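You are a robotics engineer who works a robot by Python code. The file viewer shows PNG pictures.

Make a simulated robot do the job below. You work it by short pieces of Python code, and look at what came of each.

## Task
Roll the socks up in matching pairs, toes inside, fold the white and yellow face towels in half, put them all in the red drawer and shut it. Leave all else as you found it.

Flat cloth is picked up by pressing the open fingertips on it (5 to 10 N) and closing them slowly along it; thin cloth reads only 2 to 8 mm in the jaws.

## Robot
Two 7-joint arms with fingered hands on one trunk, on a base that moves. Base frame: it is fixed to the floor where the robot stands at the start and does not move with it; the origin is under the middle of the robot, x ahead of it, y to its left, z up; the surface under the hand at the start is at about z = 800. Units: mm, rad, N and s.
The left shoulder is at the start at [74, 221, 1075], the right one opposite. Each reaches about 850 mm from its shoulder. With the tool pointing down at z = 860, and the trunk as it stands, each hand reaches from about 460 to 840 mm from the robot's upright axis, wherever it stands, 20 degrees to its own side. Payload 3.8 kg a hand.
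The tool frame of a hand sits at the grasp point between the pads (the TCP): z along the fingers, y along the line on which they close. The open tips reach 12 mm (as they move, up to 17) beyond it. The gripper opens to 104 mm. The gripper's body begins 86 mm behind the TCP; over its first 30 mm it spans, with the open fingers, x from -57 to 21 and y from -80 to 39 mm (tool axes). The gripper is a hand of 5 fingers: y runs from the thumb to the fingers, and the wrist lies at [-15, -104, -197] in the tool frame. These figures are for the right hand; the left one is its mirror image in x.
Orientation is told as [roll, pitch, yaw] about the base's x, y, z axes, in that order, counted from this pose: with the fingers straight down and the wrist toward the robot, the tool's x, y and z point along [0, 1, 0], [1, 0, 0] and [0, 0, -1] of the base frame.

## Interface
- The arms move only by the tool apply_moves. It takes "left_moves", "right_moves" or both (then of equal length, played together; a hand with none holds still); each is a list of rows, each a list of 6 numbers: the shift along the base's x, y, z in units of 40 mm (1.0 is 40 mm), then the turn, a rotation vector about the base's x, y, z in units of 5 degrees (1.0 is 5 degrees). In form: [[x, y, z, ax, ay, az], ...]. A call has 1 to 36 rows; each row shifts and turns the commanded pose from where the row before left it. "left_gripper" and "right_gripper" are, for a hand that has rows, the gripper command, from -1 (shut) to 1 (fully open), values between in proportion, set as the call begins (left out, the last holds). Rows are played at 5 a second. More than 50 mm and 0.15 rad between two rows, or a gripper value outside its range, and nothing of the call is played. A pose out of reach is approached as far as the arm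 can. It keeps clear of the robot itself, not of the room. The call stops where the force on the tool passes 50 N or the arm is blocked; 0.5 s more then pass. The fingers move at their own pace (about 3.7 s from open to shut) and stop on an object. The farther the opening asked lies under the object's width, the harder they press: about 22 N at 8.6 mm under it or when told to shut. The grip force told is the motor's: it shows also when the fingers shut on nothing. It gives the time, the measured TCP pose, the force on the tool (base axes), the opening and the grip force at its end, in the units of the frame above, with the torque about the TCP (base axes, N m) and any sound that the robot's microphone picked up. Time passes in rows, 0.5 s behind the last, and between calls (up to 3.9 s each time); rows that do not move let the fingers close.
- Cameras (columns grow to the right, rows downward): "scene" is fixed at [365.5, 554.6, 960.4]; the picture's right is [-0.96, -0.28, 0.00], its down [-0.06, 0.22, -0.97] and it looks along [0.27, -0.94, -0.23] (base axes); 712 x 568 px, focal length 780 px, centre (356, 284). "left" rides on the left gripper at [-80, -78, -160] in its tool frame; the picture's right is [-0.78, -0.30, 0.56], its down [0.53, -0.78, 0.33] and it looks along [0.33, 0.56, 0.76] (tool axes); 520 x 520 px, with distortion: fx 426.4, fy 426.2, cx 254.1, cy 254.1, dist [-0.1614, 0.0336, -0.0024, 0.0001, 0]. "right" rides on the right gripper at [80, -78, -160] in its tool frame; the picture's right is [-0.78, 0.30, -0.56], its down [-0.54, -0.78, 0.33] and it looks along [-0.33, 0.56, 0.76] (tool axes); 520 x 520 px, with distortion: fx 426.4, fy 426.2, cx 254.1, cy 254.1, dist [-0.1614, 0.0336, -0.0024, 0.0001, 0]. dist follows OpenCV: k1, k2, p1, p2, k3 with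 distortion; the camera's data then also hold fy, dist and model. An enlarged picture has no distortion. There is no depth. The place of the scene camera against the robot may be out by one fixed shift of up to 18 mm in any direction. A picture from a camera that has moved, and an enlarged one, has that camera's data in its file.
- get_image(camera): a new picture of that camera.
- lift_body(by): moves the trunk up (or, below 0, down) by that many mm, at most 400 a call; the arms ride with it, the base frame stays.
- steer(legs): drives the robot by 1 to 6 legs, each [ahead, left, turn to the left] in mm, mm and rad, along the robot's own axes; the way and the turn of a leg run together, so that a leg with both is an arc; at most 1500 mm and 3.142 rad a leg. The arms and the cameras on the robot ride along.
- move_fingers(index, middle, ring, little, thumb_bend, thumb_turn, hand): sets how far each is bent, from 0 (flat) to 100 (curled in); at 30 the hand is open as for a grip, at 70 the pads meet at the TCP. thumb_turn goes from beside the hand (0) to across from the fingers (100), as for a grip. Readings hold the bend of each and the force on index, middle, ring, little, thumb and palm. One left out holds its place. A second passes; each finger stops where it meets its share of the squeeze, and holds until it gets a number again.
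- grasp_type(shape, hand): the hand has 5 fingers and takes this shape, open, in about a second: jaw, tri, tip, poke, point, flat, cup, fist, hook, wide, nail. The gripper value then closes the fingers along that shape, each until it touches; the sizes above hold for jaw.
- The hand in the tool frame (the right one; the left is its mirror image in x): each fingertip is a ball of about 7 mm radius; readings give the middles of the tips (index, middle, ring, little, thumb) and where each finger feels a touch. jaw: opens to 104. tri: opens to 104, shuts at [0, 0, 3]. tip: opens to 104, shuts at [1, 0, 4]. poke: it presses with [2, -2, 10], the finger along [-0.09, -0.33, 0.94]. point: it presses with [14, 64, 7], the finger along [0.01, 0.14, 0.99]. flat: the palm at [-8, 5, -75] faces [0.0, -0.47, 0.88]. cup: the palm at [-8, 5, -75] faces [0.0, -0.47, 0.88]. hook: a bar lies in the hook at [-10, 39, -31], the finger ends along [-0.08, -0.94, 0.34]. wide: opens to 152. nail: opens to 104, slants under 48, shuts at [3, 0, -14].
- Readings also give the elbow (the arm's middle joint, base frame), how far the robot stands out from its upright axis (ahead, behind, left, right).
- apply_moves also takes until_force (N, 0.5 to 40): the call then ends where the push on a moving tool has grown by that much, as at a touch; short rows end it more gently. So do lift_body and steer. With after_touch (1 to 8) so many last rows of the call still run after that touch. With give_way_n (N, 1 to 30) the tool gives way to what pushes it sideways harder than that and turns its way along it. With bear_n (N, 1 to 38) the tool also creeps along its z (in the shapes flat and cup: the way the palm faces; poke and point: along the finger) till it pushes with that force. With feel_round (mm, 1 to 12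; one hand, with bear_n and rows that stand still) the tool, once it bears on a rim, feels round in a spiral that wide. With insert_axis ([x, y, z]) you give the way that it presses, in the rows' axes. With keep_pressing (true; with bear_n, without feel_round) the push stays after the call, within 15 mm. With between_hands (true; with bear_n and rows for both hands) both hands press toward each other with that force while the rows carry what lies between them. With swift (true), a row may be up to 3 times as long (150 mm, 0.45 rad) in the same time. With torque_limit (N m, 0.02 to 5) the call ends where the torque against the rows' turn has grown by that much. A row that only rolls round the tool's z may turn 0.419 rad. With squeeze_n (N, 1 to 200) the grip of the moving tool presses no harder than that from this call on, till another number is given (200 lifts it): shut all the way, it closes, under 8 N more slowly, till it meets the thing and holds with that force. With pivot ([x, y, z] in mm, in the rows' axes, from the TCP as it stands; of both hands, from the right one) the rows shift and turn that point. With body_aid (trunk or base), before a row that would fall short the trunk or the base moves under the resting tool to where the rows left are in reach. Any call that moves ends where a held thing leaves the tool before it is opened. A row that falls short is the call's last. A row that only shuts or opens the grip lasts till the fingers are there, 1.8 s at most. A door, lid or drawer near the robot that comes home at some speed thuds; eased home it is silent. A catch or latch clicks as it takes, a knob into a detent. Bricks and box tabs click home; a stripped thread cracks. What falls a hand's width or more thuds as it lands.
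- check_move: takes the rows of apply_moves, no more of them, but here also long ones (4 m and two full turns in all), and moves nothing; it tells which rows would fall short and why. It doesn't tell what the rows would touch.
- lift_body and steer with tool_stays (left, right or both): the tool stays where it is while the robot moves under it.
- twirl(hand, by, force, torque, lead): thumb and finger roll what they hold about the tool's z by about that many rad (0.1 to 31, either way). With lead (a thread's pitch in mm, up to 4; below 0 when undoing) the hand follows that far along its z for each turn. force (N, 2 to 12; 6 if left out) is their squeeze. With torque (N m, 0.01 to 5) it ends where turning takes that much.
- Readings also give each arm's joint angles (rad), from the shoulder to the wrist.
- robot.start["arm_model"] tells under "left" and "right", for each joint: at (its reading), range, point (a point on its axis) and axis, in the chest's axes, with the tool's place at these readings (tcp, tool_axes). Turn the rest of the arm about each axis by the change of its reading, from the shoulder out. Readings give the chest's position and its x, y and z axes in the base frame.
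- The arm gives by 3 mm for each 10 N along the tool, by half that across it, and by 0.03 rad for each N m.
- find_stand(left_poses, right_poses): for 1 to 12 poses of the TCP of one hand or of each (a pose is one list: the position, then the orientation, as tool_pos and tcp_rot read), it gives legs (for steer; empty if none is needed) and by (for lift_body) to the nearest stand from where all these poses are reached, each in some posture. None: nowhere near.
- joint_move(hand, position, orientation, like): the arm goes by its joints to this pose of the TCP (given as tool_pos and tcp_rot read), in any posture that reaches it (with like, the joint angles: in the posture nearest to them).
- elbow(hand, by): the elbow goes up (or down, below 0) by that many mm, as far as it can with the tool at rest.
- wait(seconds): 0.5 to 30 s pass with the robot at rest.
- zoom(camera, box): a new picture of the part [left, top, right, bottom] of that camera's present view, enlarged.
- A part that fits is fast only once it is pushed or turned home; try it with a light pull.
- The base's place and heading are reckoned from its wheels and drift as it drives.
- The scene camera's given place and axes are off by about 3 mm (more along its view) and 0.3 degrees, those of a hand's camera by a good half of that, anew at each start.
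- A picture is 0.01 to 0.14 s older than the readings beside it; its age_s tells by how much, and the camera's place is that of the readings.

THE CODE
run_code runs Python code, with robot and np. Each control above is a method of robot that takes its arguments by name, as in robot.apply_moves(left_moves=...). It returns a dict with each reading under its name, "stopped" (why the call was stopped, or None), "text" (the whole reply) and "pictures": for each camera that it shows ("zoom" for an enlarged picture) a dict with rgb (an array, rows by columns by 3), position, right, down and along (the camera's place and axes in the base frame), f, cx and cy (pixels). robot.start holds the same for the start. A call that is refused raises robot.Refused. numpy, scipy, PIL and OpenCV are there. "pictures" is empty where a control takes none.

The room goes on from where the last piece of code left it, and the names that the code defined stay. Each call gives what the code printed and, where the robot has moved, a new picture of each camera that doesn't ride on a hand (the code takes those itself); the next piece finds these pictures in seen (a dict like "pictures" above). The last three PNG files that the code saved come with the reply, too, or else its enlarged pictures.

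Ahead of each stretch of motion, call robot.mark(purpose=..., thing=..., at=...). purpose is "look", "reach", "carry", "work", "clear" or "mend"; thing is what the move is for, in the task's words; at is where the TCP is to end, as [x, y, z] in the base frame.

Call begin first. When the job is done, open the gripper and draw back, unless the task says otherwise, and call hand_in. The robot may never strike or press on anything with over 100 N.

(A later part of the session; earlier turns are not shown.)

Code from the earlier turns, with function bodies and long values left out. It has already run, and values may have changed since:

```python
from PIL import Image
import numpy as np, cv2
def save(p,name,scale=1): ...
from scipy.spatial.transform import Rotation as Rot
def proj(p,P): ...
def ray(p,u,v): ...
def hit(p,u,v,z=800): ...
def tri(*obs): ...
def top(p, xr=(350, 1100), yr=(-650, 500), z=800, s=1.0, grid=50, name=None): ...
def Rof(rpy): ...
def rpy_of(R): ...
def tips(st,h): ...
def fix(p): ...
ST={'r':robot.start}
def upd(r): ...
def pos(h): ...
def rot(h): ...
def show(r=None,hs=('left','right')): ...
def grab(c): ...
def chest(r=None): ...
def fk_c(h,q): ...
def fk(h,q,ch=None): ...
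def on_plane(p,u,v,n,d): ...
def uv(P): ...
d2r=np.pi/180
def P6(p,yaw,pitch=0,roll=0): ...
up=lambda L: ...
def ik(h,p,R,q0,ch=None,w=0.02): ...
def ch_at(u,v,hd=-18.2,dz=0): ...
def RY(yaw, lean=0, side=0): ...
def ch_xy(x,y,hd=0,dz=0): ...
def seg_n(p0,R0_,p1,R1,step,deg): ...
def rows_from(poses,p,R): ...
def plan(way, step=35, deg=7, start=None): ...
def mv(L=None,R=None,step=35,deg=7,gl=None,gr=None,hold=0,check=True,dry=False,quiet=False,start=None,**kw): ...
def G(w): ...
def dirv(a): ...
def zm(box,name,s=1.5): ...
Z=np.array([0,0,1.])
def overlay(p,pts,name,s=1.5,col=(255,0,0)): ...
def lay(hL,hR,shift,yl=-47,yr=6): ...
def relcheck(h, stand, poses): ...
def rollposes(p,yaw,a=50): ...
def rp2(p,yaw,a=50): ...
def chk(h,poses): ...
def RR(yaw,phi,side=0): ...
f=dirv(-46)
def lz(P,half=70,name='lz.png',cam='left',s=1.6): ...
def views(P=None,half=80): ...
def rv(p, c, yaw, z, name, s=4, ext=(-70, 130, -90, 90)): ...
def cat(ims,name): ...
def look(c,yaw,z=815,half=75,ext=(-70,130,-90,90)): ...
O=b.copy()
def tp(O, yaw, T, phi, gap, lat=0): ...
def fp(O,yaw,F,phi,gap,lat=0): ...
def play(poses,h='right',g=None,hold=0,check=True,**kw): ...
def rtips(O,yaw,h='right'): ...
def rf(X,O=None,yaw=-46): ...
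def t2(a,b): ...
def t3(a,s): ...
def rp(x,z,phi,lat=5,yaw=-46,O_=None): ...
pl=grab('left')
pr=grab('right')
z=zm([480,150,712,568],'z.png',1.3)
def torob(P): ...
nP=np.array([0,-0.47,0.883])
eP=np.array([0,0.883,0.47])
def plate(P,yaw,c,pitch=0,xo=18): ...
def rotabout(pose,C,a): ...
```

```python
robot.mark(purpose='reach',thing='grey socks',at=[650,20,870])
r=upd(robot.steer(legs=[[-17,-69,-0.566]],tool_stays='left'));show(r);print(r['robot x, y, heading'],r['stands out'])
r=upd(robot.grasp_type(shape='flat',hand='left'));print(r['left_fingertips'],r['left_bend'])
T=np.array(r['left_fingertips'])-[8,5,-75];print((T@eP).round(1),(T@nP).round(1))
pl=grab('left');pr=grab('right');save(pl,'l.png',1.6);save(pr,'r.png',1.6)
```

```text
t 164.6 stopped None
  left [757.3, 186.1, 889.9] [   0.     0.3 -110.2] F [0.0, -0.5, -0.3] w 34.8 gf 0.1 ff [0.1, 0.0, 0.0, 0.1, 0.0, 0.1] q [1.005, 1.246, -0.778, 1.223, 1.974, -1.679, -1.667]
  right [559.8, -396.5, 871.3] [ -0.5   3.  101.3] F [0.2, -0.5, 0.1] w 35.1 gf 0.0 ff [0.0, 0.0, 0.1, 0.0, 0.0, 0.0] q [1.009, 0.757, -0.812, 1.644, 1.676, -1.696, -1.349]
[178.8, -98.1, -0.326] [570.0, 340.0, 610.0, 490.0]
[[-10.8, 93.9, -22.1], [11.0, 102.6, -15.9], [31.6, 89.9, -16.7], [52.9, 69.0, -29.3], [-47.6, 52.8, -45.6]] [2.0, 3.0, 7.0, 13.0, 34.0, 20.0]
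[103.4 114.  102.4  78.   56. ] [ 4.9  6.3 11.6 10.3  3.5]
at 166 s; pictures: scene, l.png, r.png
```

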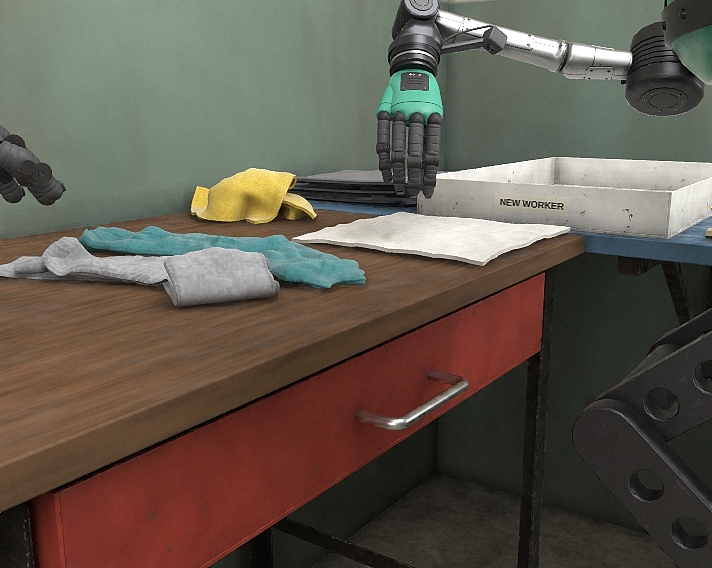

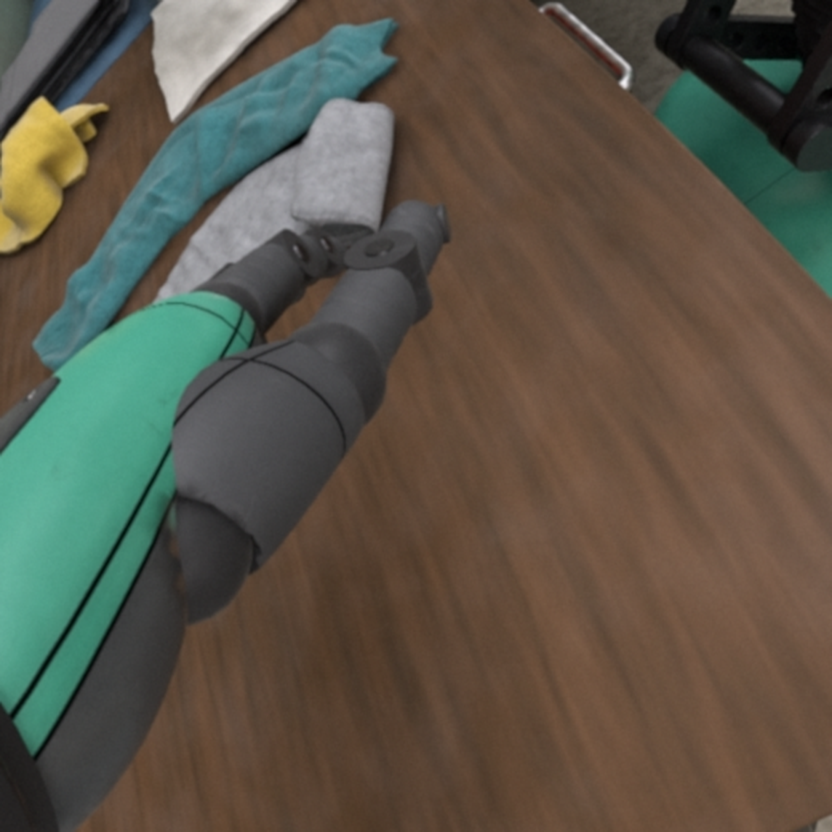

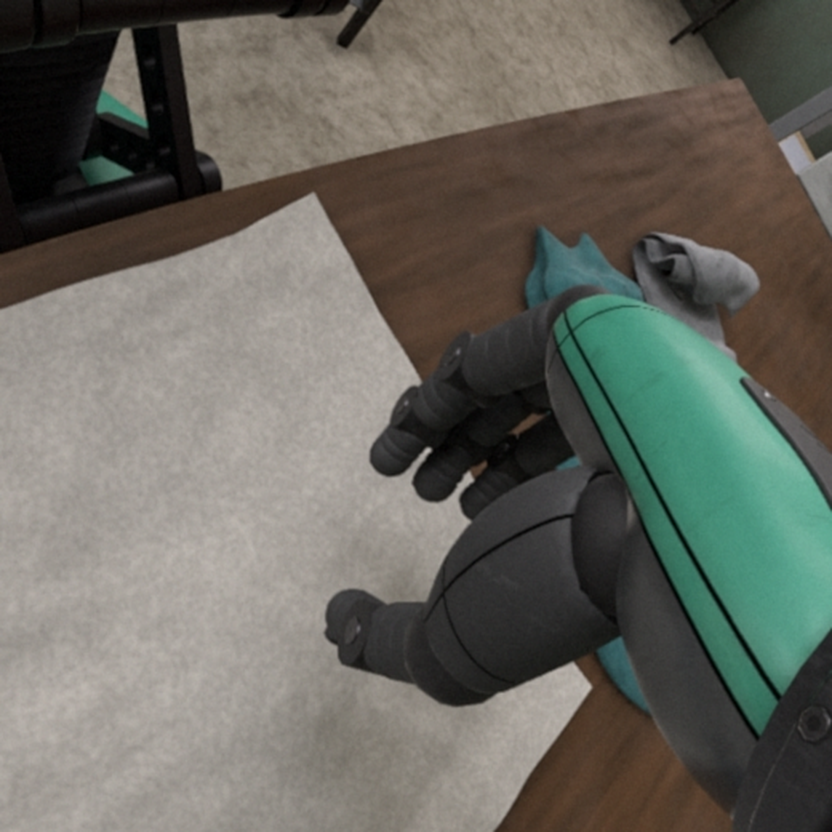

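```python
def campose(h,p,R):
    sx=1 if h=='right' else -1
    cp=grab(h) if h not in CAMREL else None
    if cp is not None:
        Rh=rot(h);CAMREL[h]=dict(cp,position=Rh.T@(cp['position']-pos(h)),right=Rh.T@cp['right'],down=Rh.T@cp['down'],along=Rh.T@cp['along'],rgb=None)
    c=CAMREL[h];return dict(c,position=np.array(p)+R@c['position'],right=R@c['right'],down=R@c['down'],along=R@c['along'])
CAMREL={}
pts=np.array([[668,-66,820],[730,-110,820],[790,-115,825],[900,-110,825]],float)
for p,yaw,lean in [((760,-350,900),100,0),((760,-350,880),105,-15),((780,-360,870),110,-20),((800,-360,870),115,-20),((740,-380,870),100,-20)]:
    c=campose('right',p,RY(yaw,lean));print(p,yaw,lean,c['position'].round(0),proj(c,pts).round(0).tolist(),chk('right',[(p,RY(yaw,lean))])[:60])
cat([rv(pl,O,-46,818,None,3.5),rv(pr,O,-46,818,None,3.5)],'a.png')
lz(O+Z*820,60,'b.png','right',1.8)
```

```text
(760, -350, 900) 100 0 [ 694. -441. 1059.] [[262.0, 59.0], [290.0, 126.0], [335.0, 171.0], [408.0, 246.0]] right hand would fall short: row 1 (row 1: the arm is stretc
(760, -350, 880) 105 -15 [ 712. -483. 1014.] [[245.0, 121.0], [274.0, 177.0], [319.0, 220.0], [393.0, 292.0]] right hand would fall short: row 1 (row 1: the arm is stretc
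(780, -360, 870) 110 -20 [ 748. -508.  993.] [[245.0, 134.0], [272.0, 184.0], [315.0, 225.0], [389.0, 300.0]] right hand would fall short: row 1 (row 1: the arm is stretc
(800, -360, 870) 115 -20 [ 781. -510.  993.] [[252.0, 136.0], [275.0, 184.0], [316.0, 226.0], [389.0, 306.0]] right hand would fall short: row 1 (row 1: the arm is stretc
(740, -380, 870) 100 -20 [ 683. -520.  993.] [[237.0, 125.0], [271.0, 176.0], [316.0, 213.0], [387.0, 275.0]] right hand would fall short: row 1 (row 1: the arm is stretc
at 166 s; pictures: scene, a.png, b.png
```

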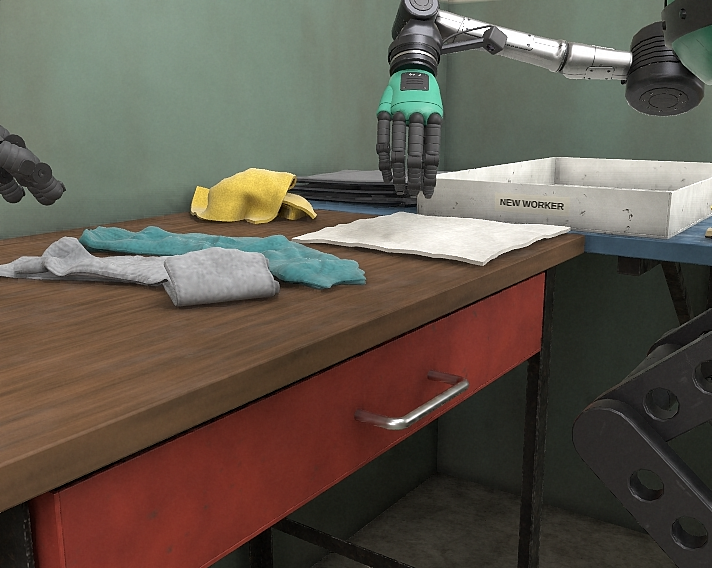

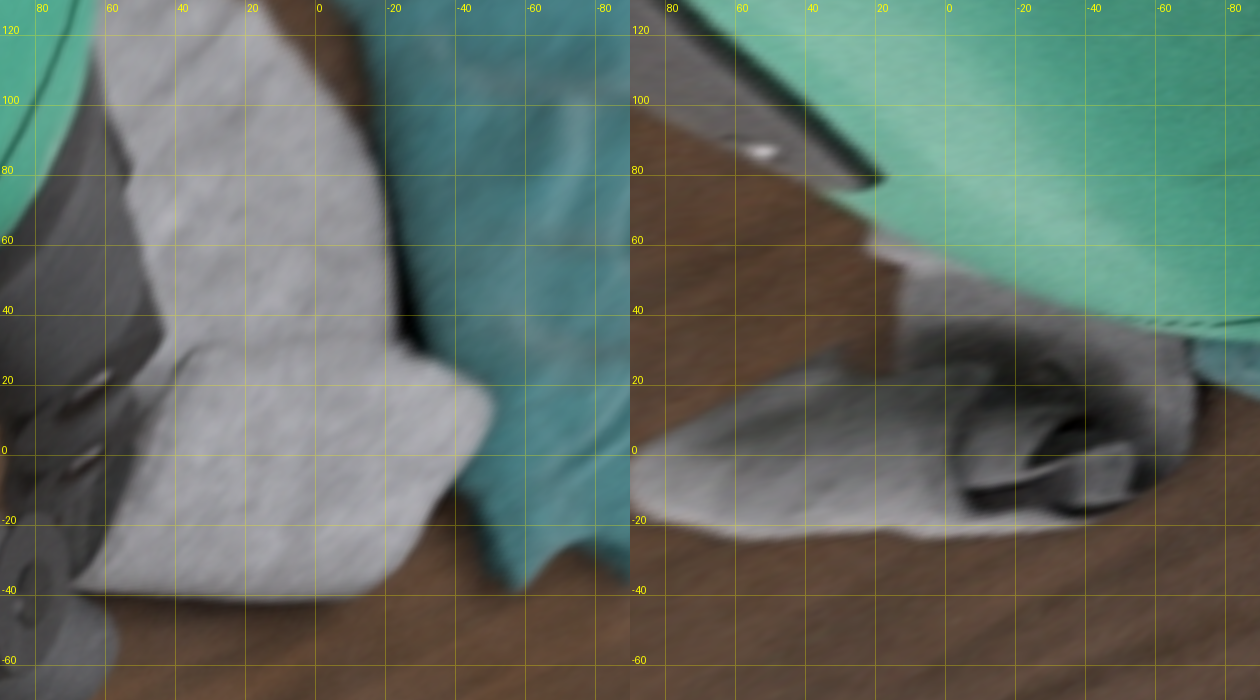

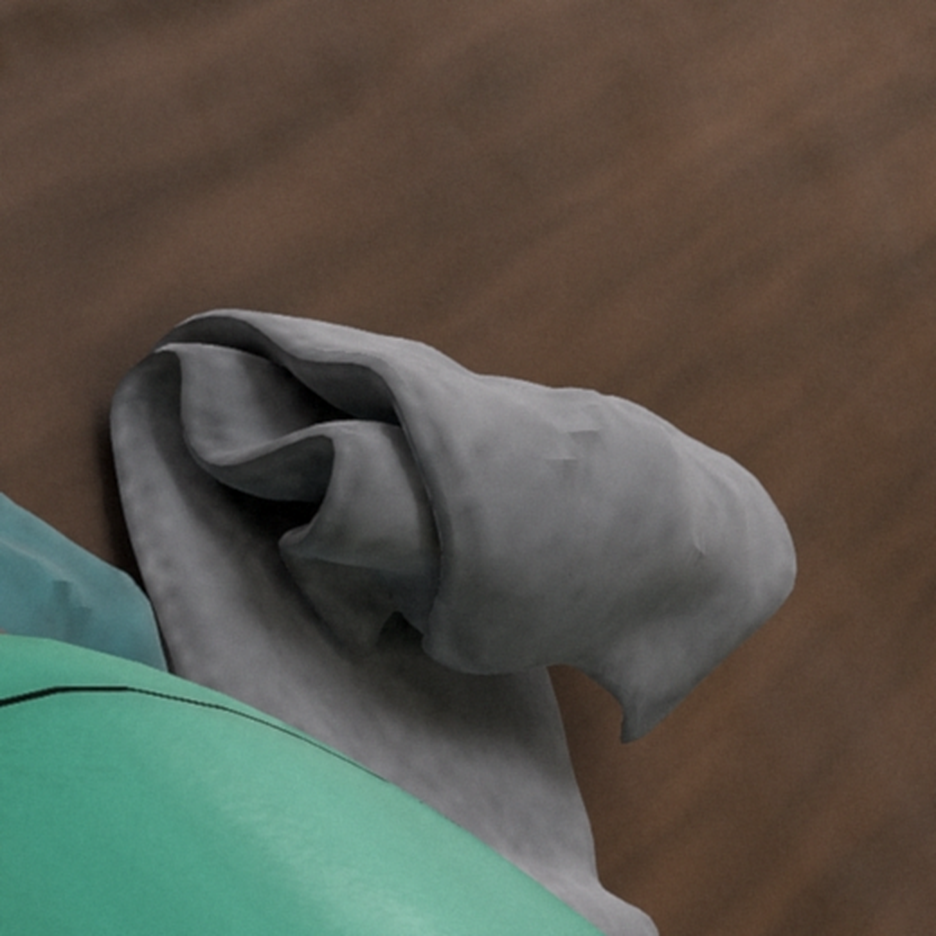

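```python
MASK=np.array([(225,290),(275,210),(345,172),(405,178),(530,275),(530,530),(465,530),(395,450),(375,400),(285,445),(198,410),(198,370),(270,355),(285,330)],np.float32)
def vis(c,pts,h='right'):
    u=proj(c,pts);o=[]
    for a,b in u:
        if not np.isfinite(a): o.append(-99);continue
        aa=a if h=='right' else 508-a
        o.append(min(-cv2.pointPolygonTest(MASK,(float(aa),float(b)),True),a,b,520-a,520-b))
    return np.array(o)
best=[]
q0=np.array(ST['r']['right_joint angles'])
for x in [560,620,680]:
  for y in [-400,-360]:
    for yaw in [60,70,80,90,100]:
      for lean in [0,-12,-24]:
        p=np.array([x,y,880.]);R=RY(yaw,lean);c=campose('right',p,R);v=vis(c,pts).min()
        if v>15:
            q,e,er=ik('right',p,R,q0)
            if e+er<0.5 and q[3]>0.45 and q[5]>-1.93: best.append((round(v),x,y,yaw,lean,c['position'].round(0).tolist(),fk('right',q)[2][3].round(0).tolist()))
for b in sorted(best,reverse=True)[:12]: print(b)
```

```text
(46, 680, -400, 60, -24, [542.0, -478.0, 994.0], [279.0, -536.0, 979.0])
(40, 560, -400, 70, 0, [458.0, -446.0, 1039.0], [225.0, -579.0, 1013.0])
(35, 680, -360, 60, -12, [556.0, -414.0, 1020.0], [300.0, -531.0, 989.0])
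(35, 620, -400, 60, -12, [496.0, -454.0, 1020.0], [239.0, -564.0, 994.0])
(31, 560, -360, 60, 0, [451.0, -387.0, 1039.0], [222.0, -573.0, 1000.0])
(30, 560, -360, 70, 0, [458.0, -406.0, 1039.0], [236.0, -570.0, 1002.0])
(29, 620, -360, 70, 0, [518.0, -406.0, 1039.0], [289.0, -546.0, 1000.0])
(29, 560, -400, 60, -12, [436.0, -454.0, 1020.0], [179.0, -588.0, 1015.0])
(26, 620, -400, 80, 0, [527.0, -463.0, 1039.0], [297.0, -548.0, 1012.0])
(24, 560, -400, 80, 0, [467.0, -463.0, 1039.0], [241.0, -574.0, 1012.0])
(22, 680, -360, 60, -24, [542.0, -438.0, 994.0], [279.0, -529.0, 971.0])
(19, 620, -400, 60, -24, [482.0, -478.0, 994.0], [218.0, -559.0, 977.0])
at 166 s; pictures: none, as the robot has not moved
```

```python
def plate(P,yaw,c,pitch=-2,xo=14):
    R=RY(yaw,-28+pitch);n_=np.interp(c,[20,100],[3,13]);q=np.array([xo,5,-75.])+eP*c+nP*n_
    return (np.array(P,float)-R@q,R)
P0=O-f*3+dirv(44)*8
S0=plate(P0+Z*830,-68,88);C=P0+dirv(44)*140
robot.mark(purpose='reach',thing='grey socks',at=list(S0[0]))
mv(L=[(S0[0]+Z*50,S0[1]),(S0[0]+Z*16,None),(S0[0],None)],R=[((600,-400,880),RY(72)),(None,None),(None,None)],step=[25,14,6],deg=7)
print(rtips(O,-46,'left'))
def look2(P,half=70):
    P=np.array(P,float);a=lz(P,half,None,'right');s_=lz(P,half*1.3,None,'scene');b_=lz(P,half*1.2,None,'left')
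    I=lambda p,k:Image.fromarray(np.asarray(p['rgb']).astype('uint8')).resize((int(p['rgb'].shape[1]*k),int(p['rgb'].shape[0]*k)),Image.LANCZOS)
    cat([I(a,1.4),I(b_,1.4)],'l.png');save(s_,'z.png',1.1);return a,b_,s_
lz(P0+Z*820,70,'a.png','right',1.4)
robot.mark(purpose='work',thing='grey socks',at=list(rotabout(S0,C,100)[0]))
def arc(S,C,a0,a1,dz0,dz1,stepdeg=3.5):
    n=int(np.ceil(abs(a1-a0)/stepdeg));o=[]
    for k in range(1,n+1):
        p,R=rotabout(S,C,a0+(a1-a0)*k/n);o.append((p+Z*(dz0+(dz1-dz0)*k/n),R))
    return o
play(arc(S0,C,0,21,0,-2),h='left',hold=1)
look2(rotabout((P0+Z*820,np.eye(3)),C,10)[0]);
```

```text
t 169.9 stopped None
  left [637.7, -19.7, 771.1] [  0.2 -29.8 -68.3] F [0.1, -0.1, -0.4] w 96.1 gf 0.0 ff [0.0, 0.0, 0.1, 0.0, 0.0, 0.0] q [-0.319, 0.572, 0.194, 2.007, 1.616, -0.862, -1.19]
  right [599.9, -400.4, 879.7] [ 0.  -0.2 72. ] F [0.2, -0.8, -0.2] w 35.1 gf 0.0 ff [0.1, 0.0, 0.0, 0.0, 0.0, 0.0] q [0.96, 0.782, -0.737, 1.655, 1.6, -1.456, -0.956]
[[  2.3 -21.9 840.6]
 [ 21.6  -5.7 840.1]
 [ 20.8  18.3 840.6]
 [  4.9  48.5 840.9]
 [-50.7 -32.8 840.6]]
t 171.7 stopped None
  left [665.7, -64.5, 769.0] [ -0.3 -30.1 -46.6] F [-0.3, -0.3, 0.0] w 96.1 gf 0.1 ff [0.0, 0.0, 0.0, 0.0, 0.0, 0.0] q [-0.295, 0.347, 0.063, 2.119, 0.953, -0.611, -0.663]
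at 172 s; pictures: scene, a.png, l.png, z.png
```

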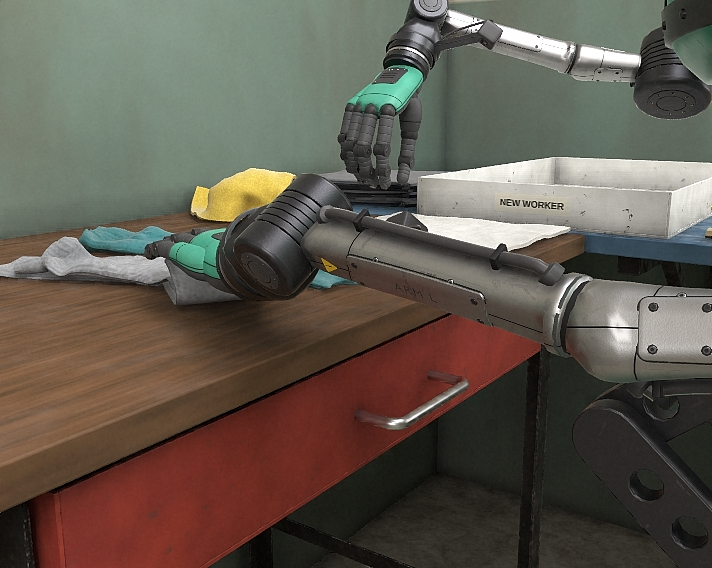

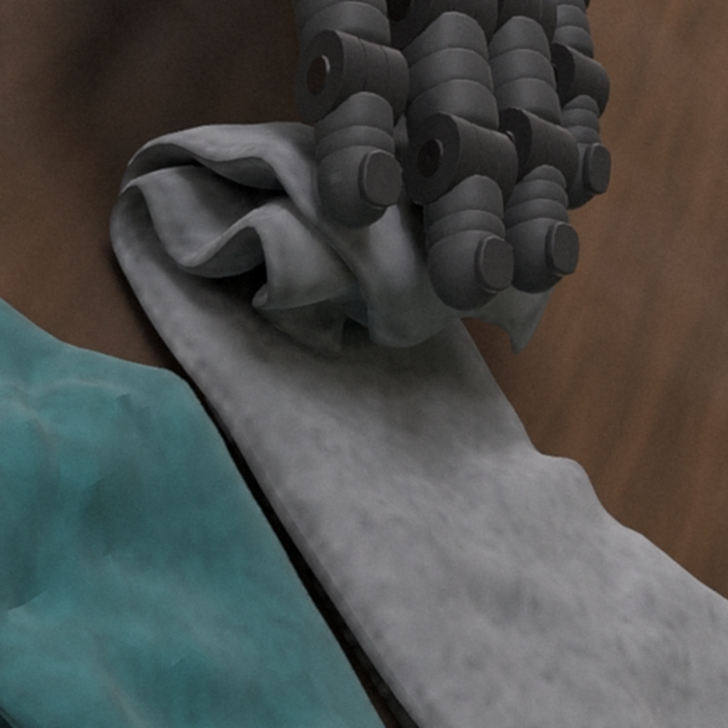

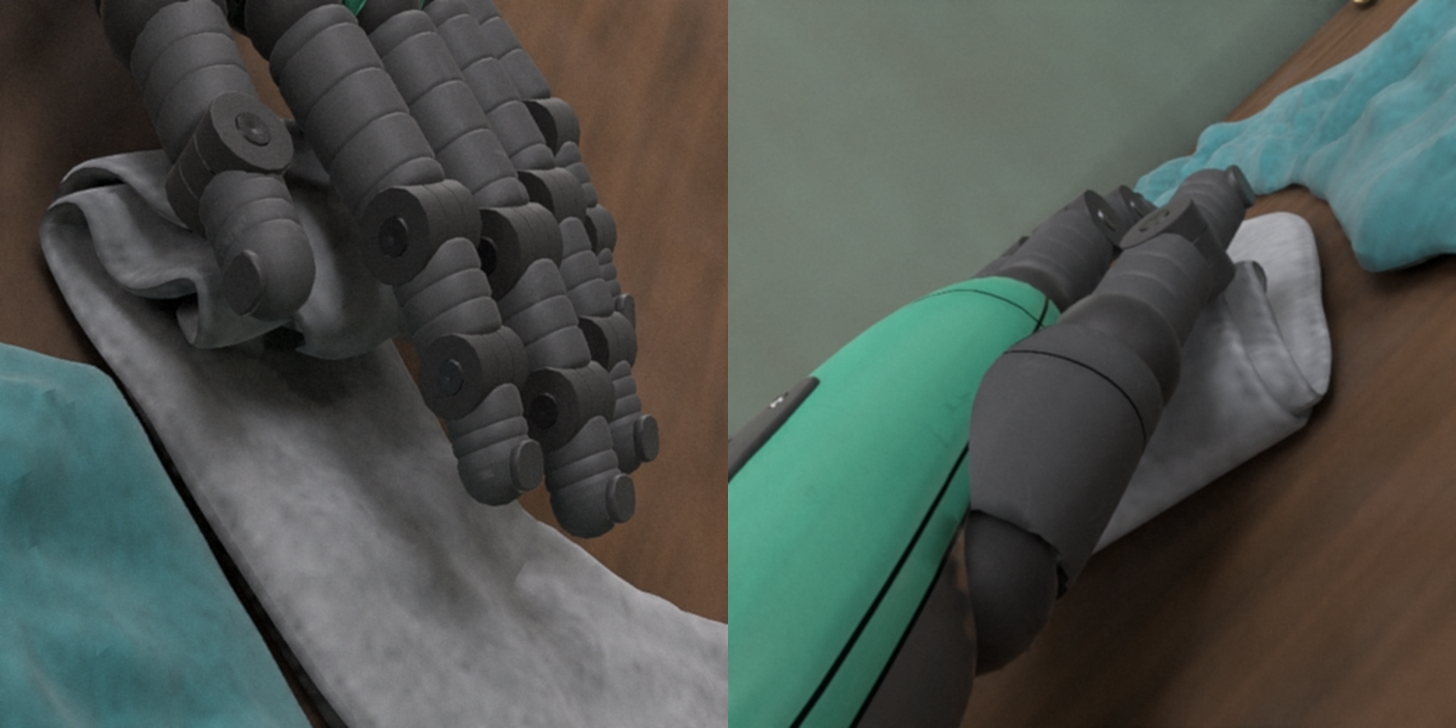

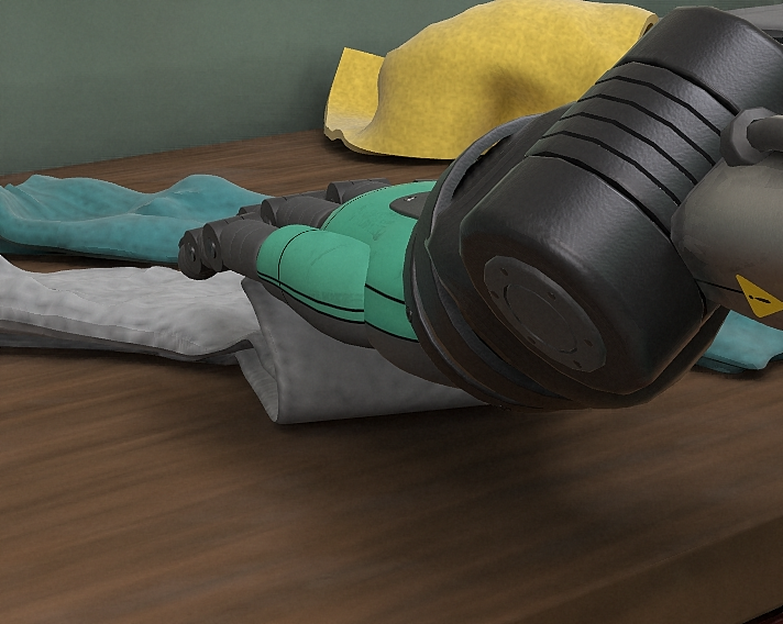

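```python
print(ST['r']['left_elbow'],rtips(O,-46,'left'))
Pc=P0+Z*821
S1=plate(Pc,-46.5,38,pitch=1)
print(rf(pos('left')),rf(S1[0]))
mv(L=[S1],step=3,deg=1.5,hold=2)
print(ST['r']['left_elbow'],rtips(O,-46,'left'))
lz(P0+Z*820,70,'a.png','right',1.4)
play(arc(S1,C,0,9,0,1,2.3),h='left',hold=2)
look2(P0+Z*820);
```

```text
[246.0, 219.2, 882.8] [[ 63.1  -7.2 839. ]
 [ 75.1  15.  838.4]
 [ 65.6  37.  838.6]
 [ 39.7  59.3 838.6]
 [ 17.7 -36.7 838.9]]
[ -7.8   4.6 769. ] [-11.4  -5.9 757.8]
t 173.3 stopped None
  left [654.9, -69.6, 757.9] [  0.2 -27.3 -46.8] F [-0.1, -0.1, 0.0] w 96.1 gf 0.1 ff [0.0, 0.0, 0.0, 0.0, 0.0, 0.1] q [-0.302, 0.314, 0.042, 2.133, 0.852, -0.651, -0.618]
[240.0, 211.0, 881.1] [[ 62.5 -19.  824.3]
 [ 74.5   3.2 823.3]
 [ 65.   25.2 824.2]
 [ 39.1  47.5 825.6]
 [ 17.3 -48.6 826.2]]
t 174.6 stopped None
  left [672.7, -86.0, 758.9] [ -0.2 -26.7 -37.2] F [-0.1, -0.1, -0.5] w 96.1 gf 0.0 ff [0.1, 0.0, 0.0, 0.0, 0.0, 0.1] q [-0.251, 0.154, -0.003, 2.131, 0.501, -0.661, -0.393]
at 175 s; pictures: scene, a.png, l.png, z.png
```

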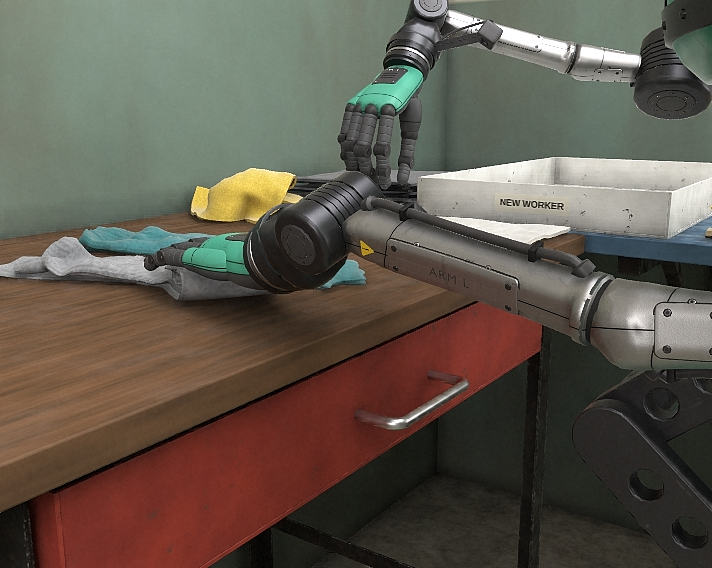

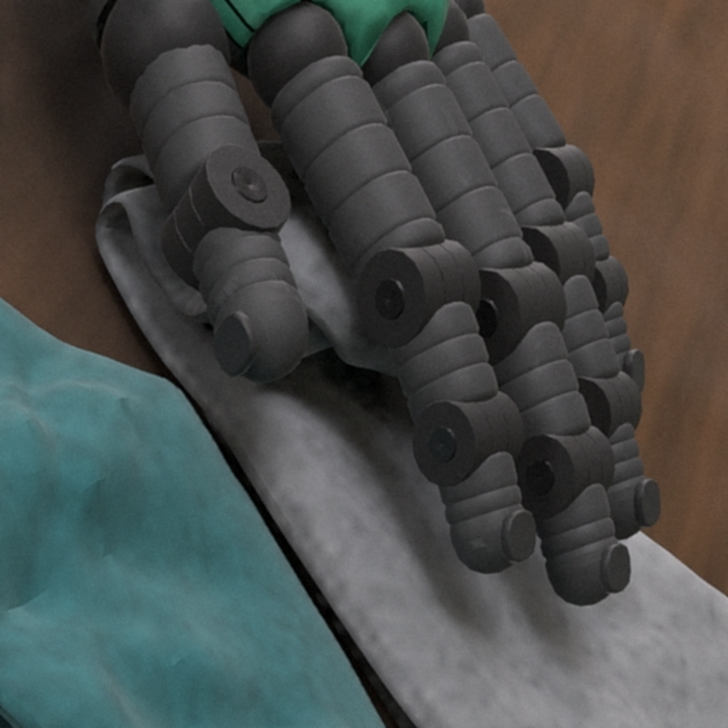

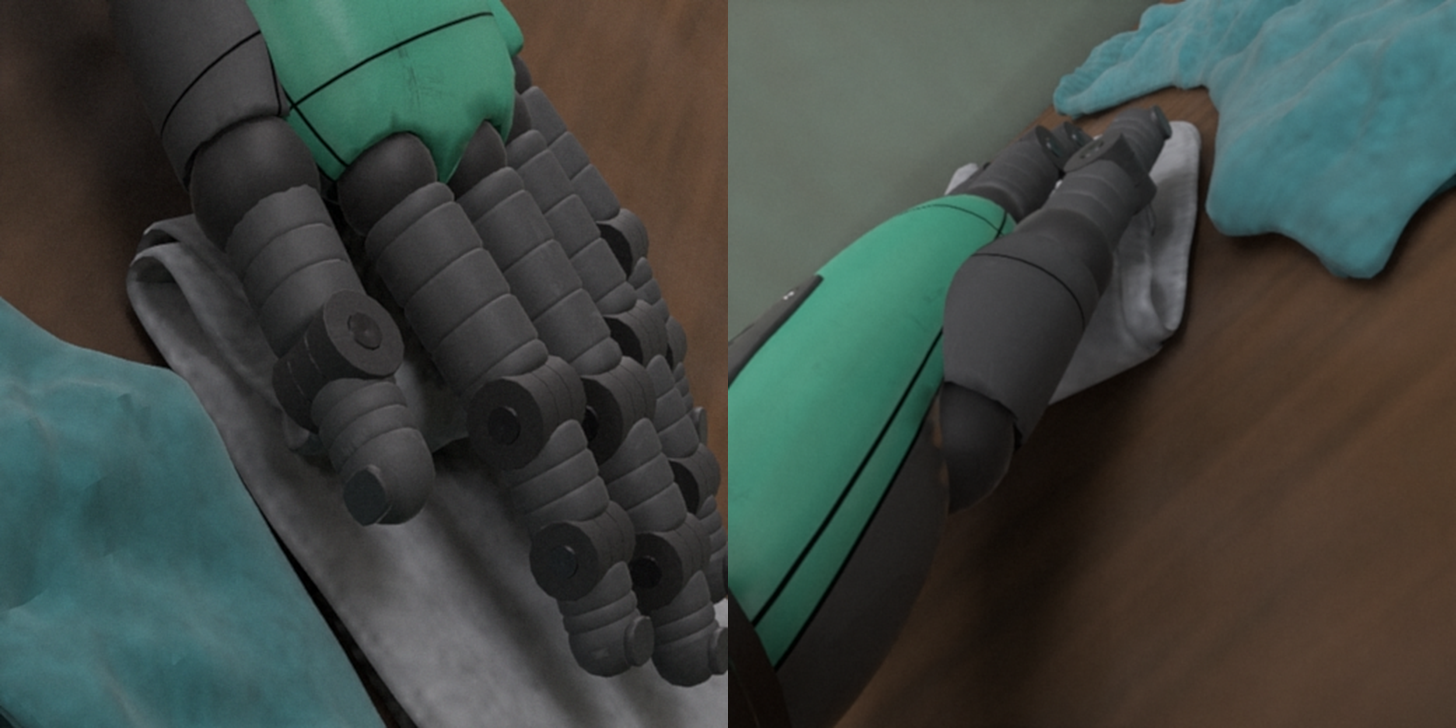

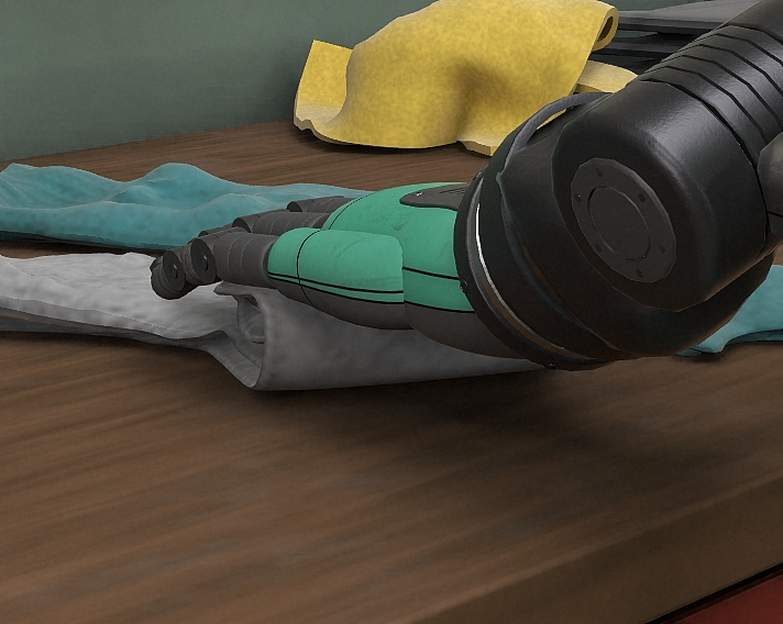

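```python
lz(P0+dirv(44)*45+f*10+Z*815,40,'a.png','scene',1.3)
play(arc(S1,C,9,27,1,4,2.6),h='left',hold=2)
print(rtips(O,-46,'left'))
look2(P0+f*25+Z*820);lz(P0+dirv(44)*45+f*25+Z*815,40,'z.png','scene',1.3);
```

```text
t 177.5 stopped None
  left [714.4, -111.1, 761.6] [ -0.2 -26.9 -19.8] F [-0.4, -0.4, -0.1] w 96.1 gf 0.1 ff [0.1, 0.0, 0.0, 0.0, 0.0, 0.1] q [-0.075, 0.234, -0.257, 2.035, -0.271, -0.71, 0.483]
[[131.6  30.3 827.5]
 [132.3  55.4 826.3]
 [113.9  70.8 827.1]
 [ 80.8  79.1 828.6]
 [104.5 -16.5 829.9]]
at 178 s; pictures: scene, a.png, l.png, z.png
```

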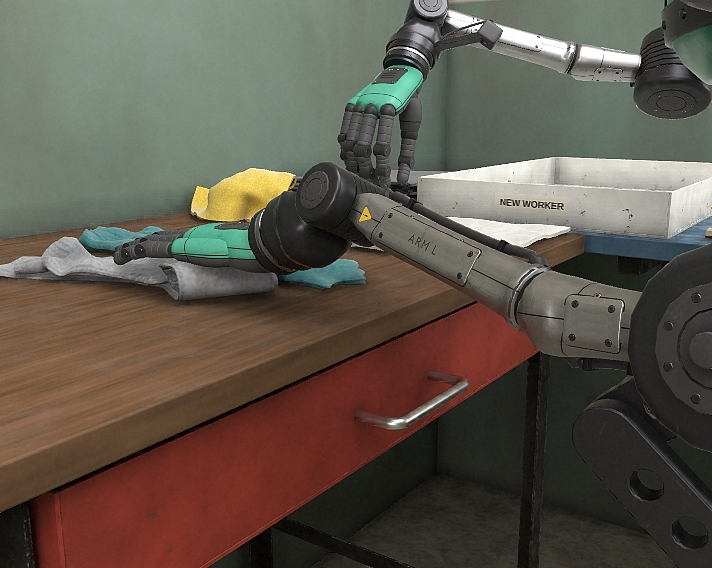

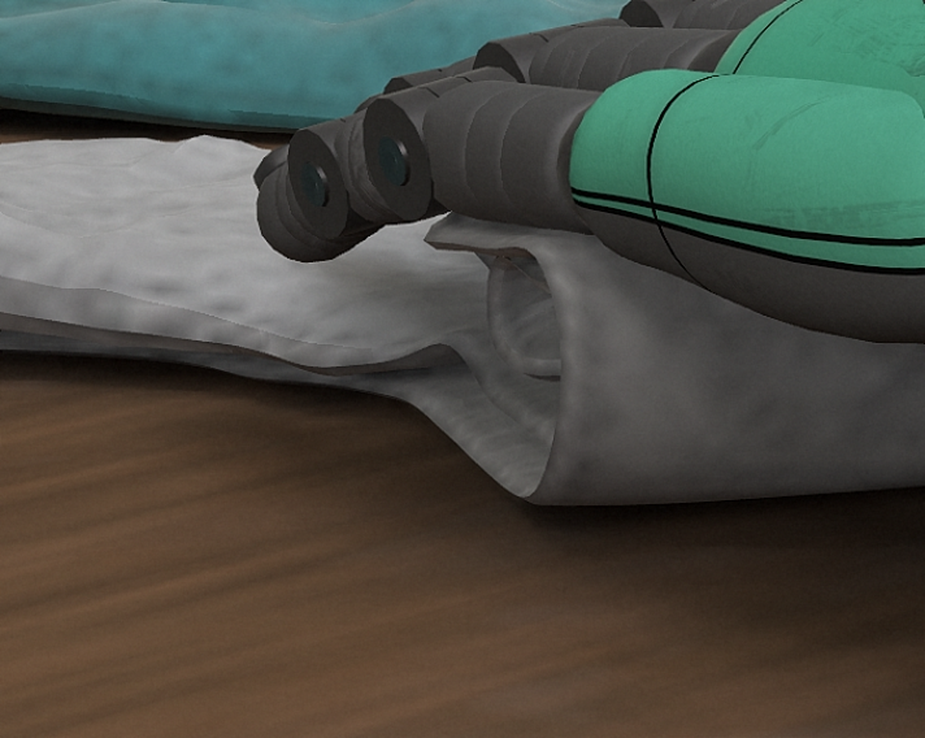

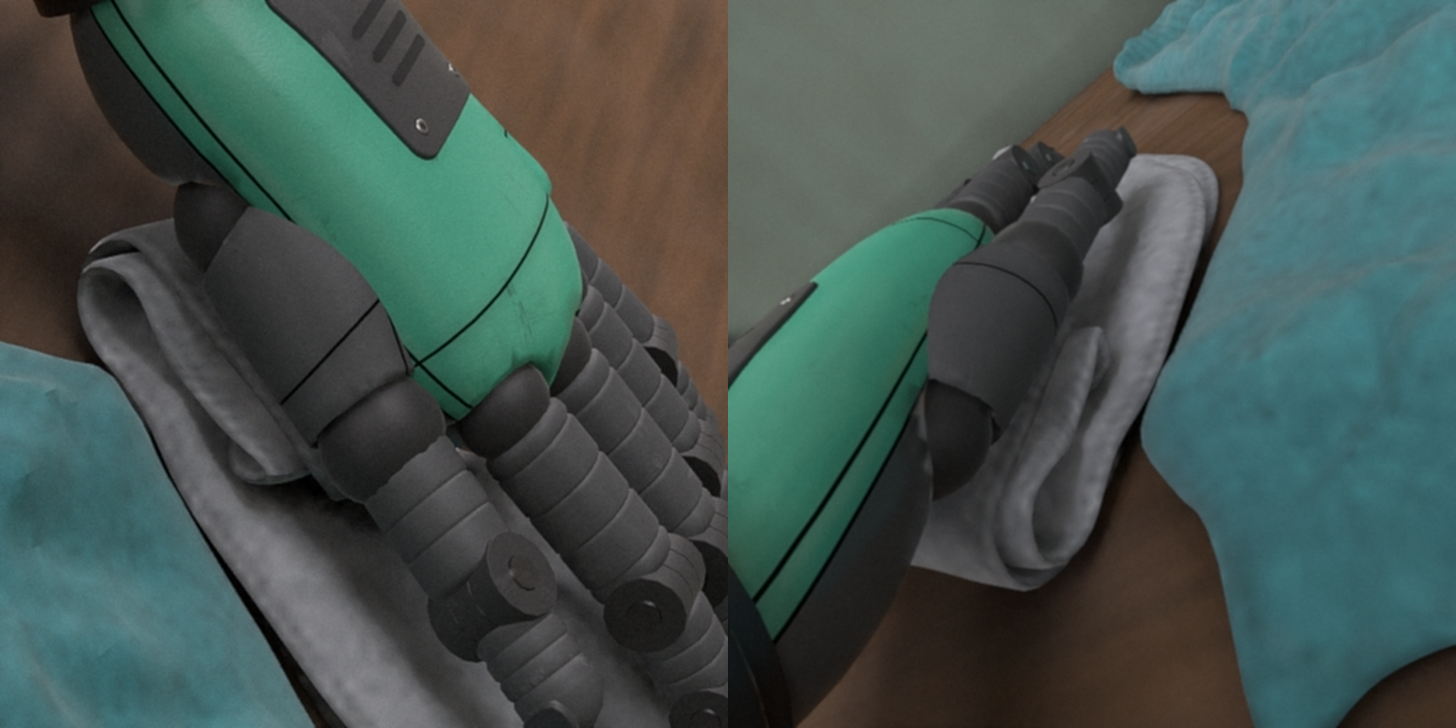

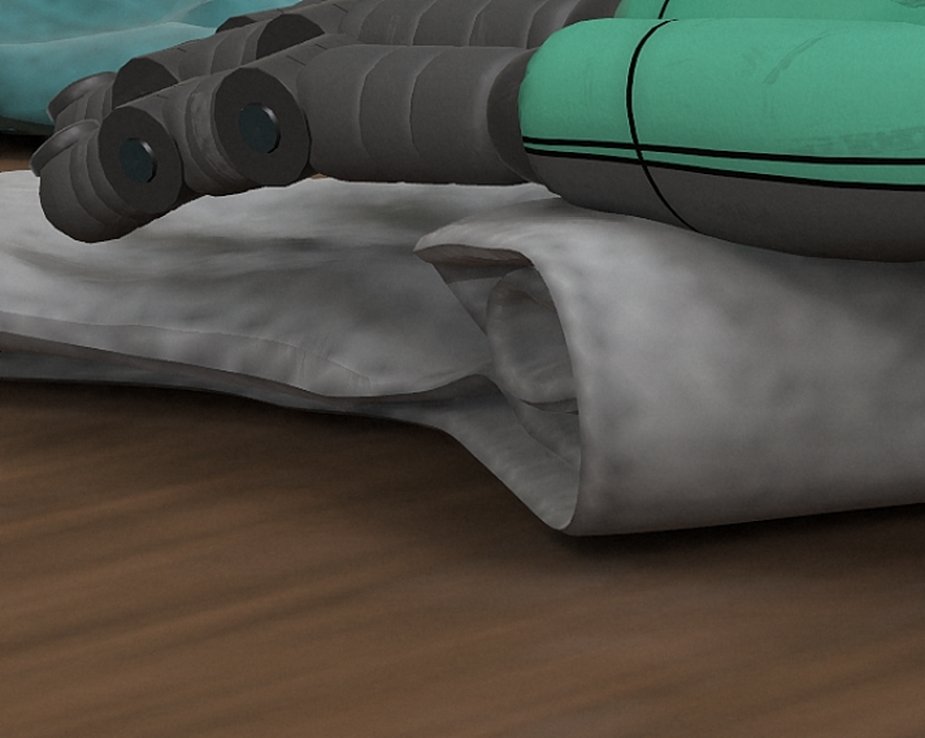

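```python
robot.mark(purpose='reach',thing='grey socks',at=list(P0+f*10+Z*875))
a=pos('left')
mv(L=[(a+Z*35,rot('left')),(P0+f*5+Z*880,RY(-40,-8))],step=[14,22],deg=6)
r=upd(robot.grasp_type(shape='jaw',hand='left'));print(r['left_elbow'])
a_,b_,s_=look2(P0+f*10+Z*820)
cat([rv(grab('left'),O,-46,822,None,3.5),rv(grab('right'),O,-46,822,None,3.5)],'r.png')
```

```text
t 179.5 stopped None
  left [674.5, -68.7, 880.9] [  0.5  -8.1 -40.2] F [0.3, 0.0, -0.1] w 96.1 gf 0.0 ff [0.0, 0.1, 0.0, 0.0, 0.0, 0.1] q [0.176, 0.602, -0.106, 2.325, 0.595, -1.368, 0.159]
[385.9, 236.8, 902.0]
at 180 s; pictures: scene, l.png, z.png, r.png
```

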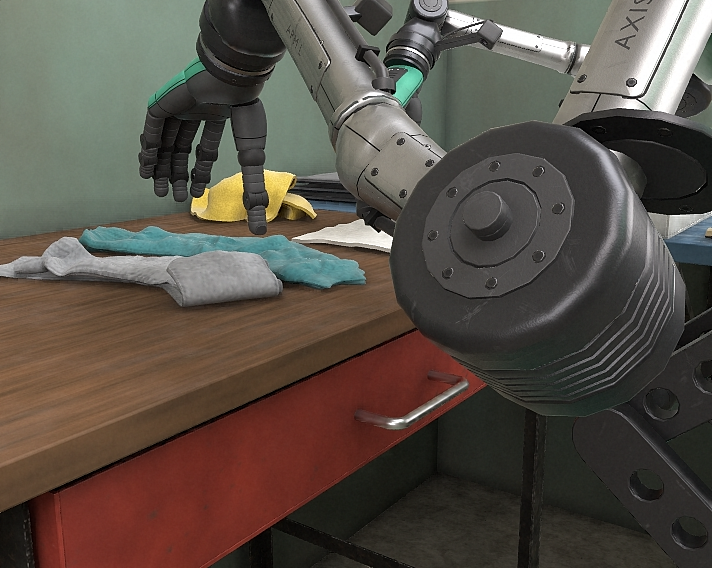

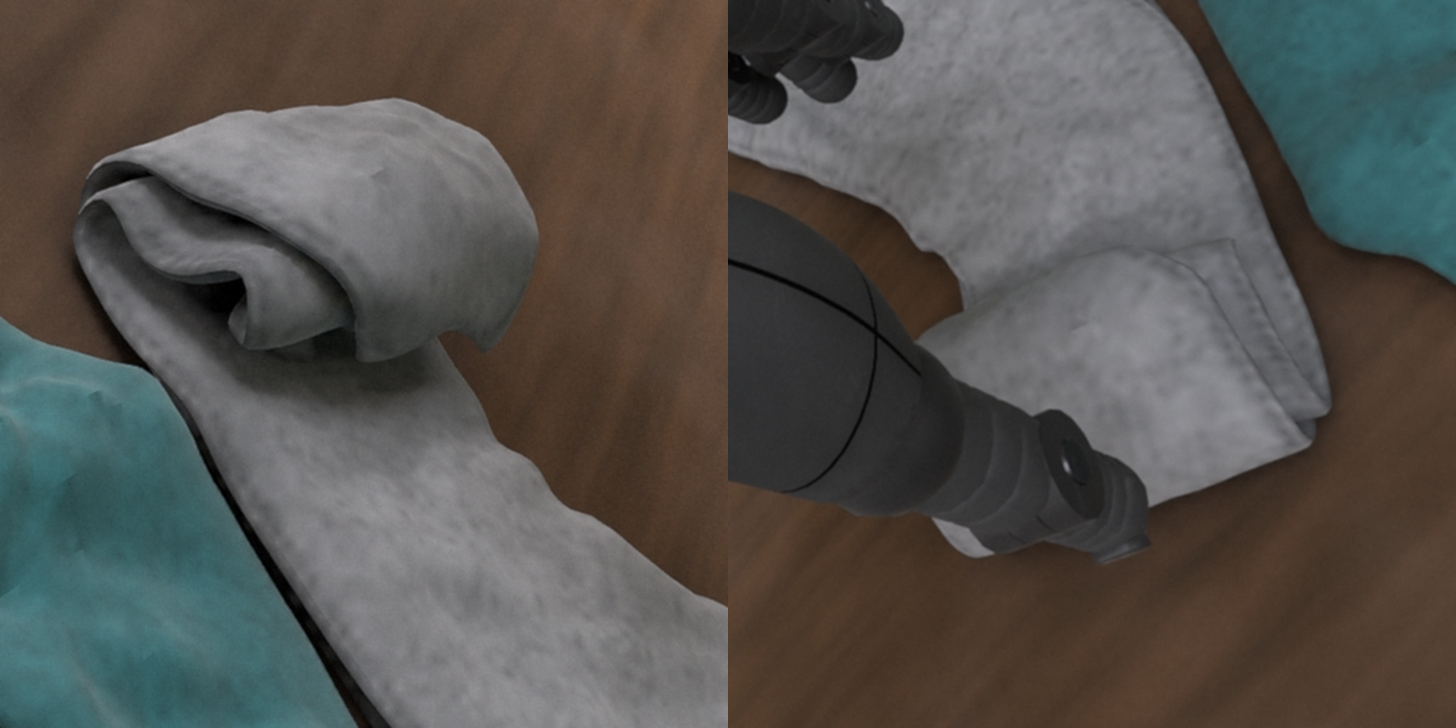

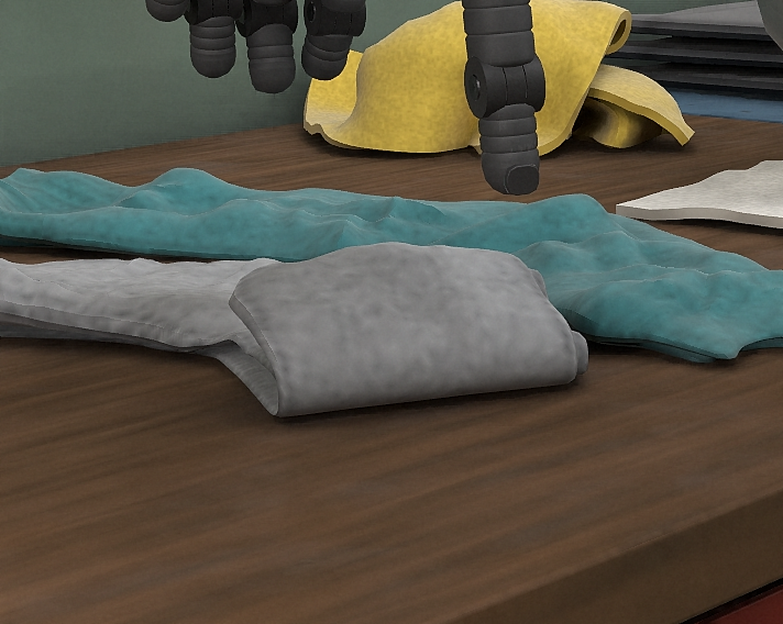

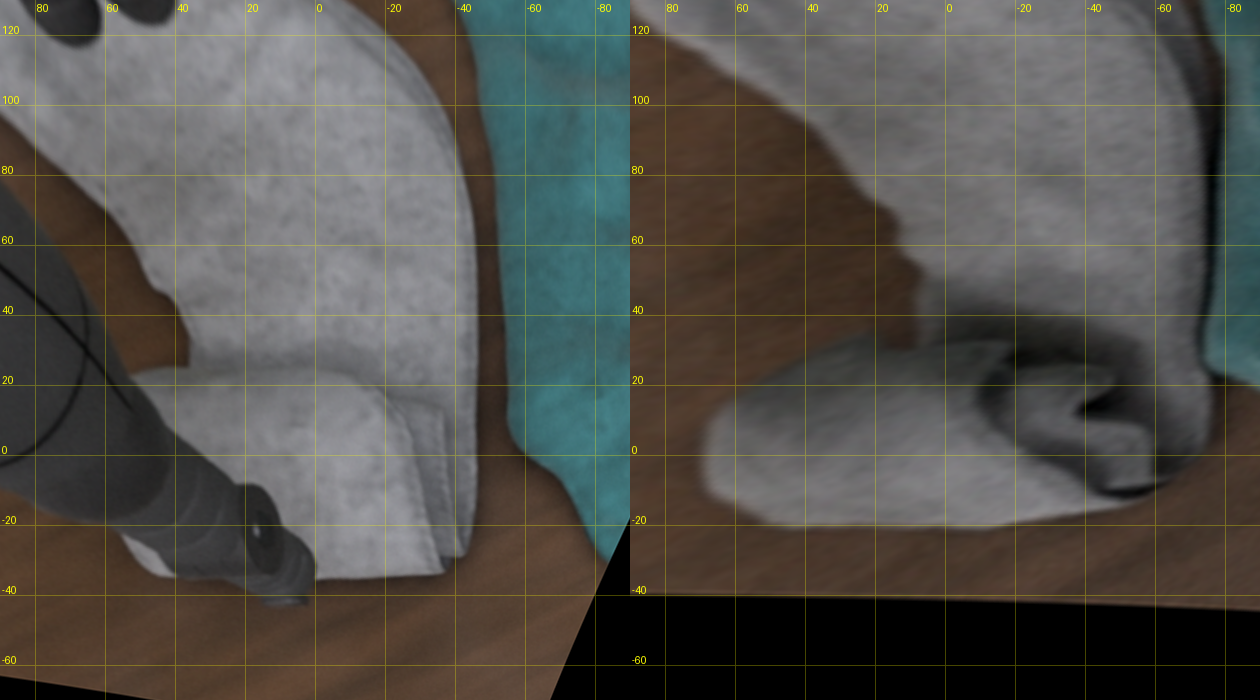

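```python
def lf(O_,yaw,F,phi,gap,lat=0,dyaw=0):
    d=dirv(yaw);l=dirv(yaw+90);R=RY(yaw+dyaw,phi)
    P=np.array([O_[0],O_[1],0.])+d*F[0]+l*lat+Z*F[1]
    return (P-R@np.array([0,gap/2+7.2,4.]),R)
def lt(O_,yaw,T,phi,gap,lat=0,dyaw=0):
    d=dirv(yaw);l=dirv(yaw+90);R=RY(yaw+dyaw,phi)
    P=np.array([O_[0],O_[1],0.])+d*T[0]+l*lat+Z*T[1]
    return (P-R@np.array([0,-gap/2-8.2,2.5]),R)
def lp(O_,yaw,x,z,phi,lat=0,dyaw=0):
    return (np.array([O_[0],O_[1],0.])+dirv(yaw)*x+dirv(yaw+90)*lat+Z*z,RY(yaw+dyaw,phi))
print(chk('left',[lf(O,-46,(4,819),-12,38,-2),lp(O,-46,0,835,20,-2),lp(O,-46,60,832,42,4,30)]))
robot.mark(purpose='work',thing='grey socks',at=list(lp(O,-46,60,832,42,4,30)[0]))
mv(L=[lf(O,-46,(2,858),-10,39,-2),lf(O,-46,(4,842),-11,39,-2),lf(O,-46,(4,818.5),-11,39,-2)],step=[2.6,3.2,6],deg=4,gl=G(39))
print(rtips(O,-46,'left'))
lz(P0+Z*820,60,'a.png','right',1.4);
```

```text
every row is in reach
t 185.8 stopped None
  left [650.8, -58.1, 817.8] [ -0.2 -11.1 -45.8] F [0.2, -0.1, 1.2] w 40.8 gf 0.0 ff [0.0, 0.1, 0.1, 0.1, 0.0, 0.0] q [-0.101, 0.614, -0.038, 2.306, 0.648, -1.073, -0.028]
[[  4.5  -8.1 819.3]
 [  5.2   9.4 819.1]
 [  2.5  25.4 822.8]
 [  3.2  40.7 835.1]
 [-49.1  -2.6 809.8]]
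at 186 s; pictures: scene, a.png
```

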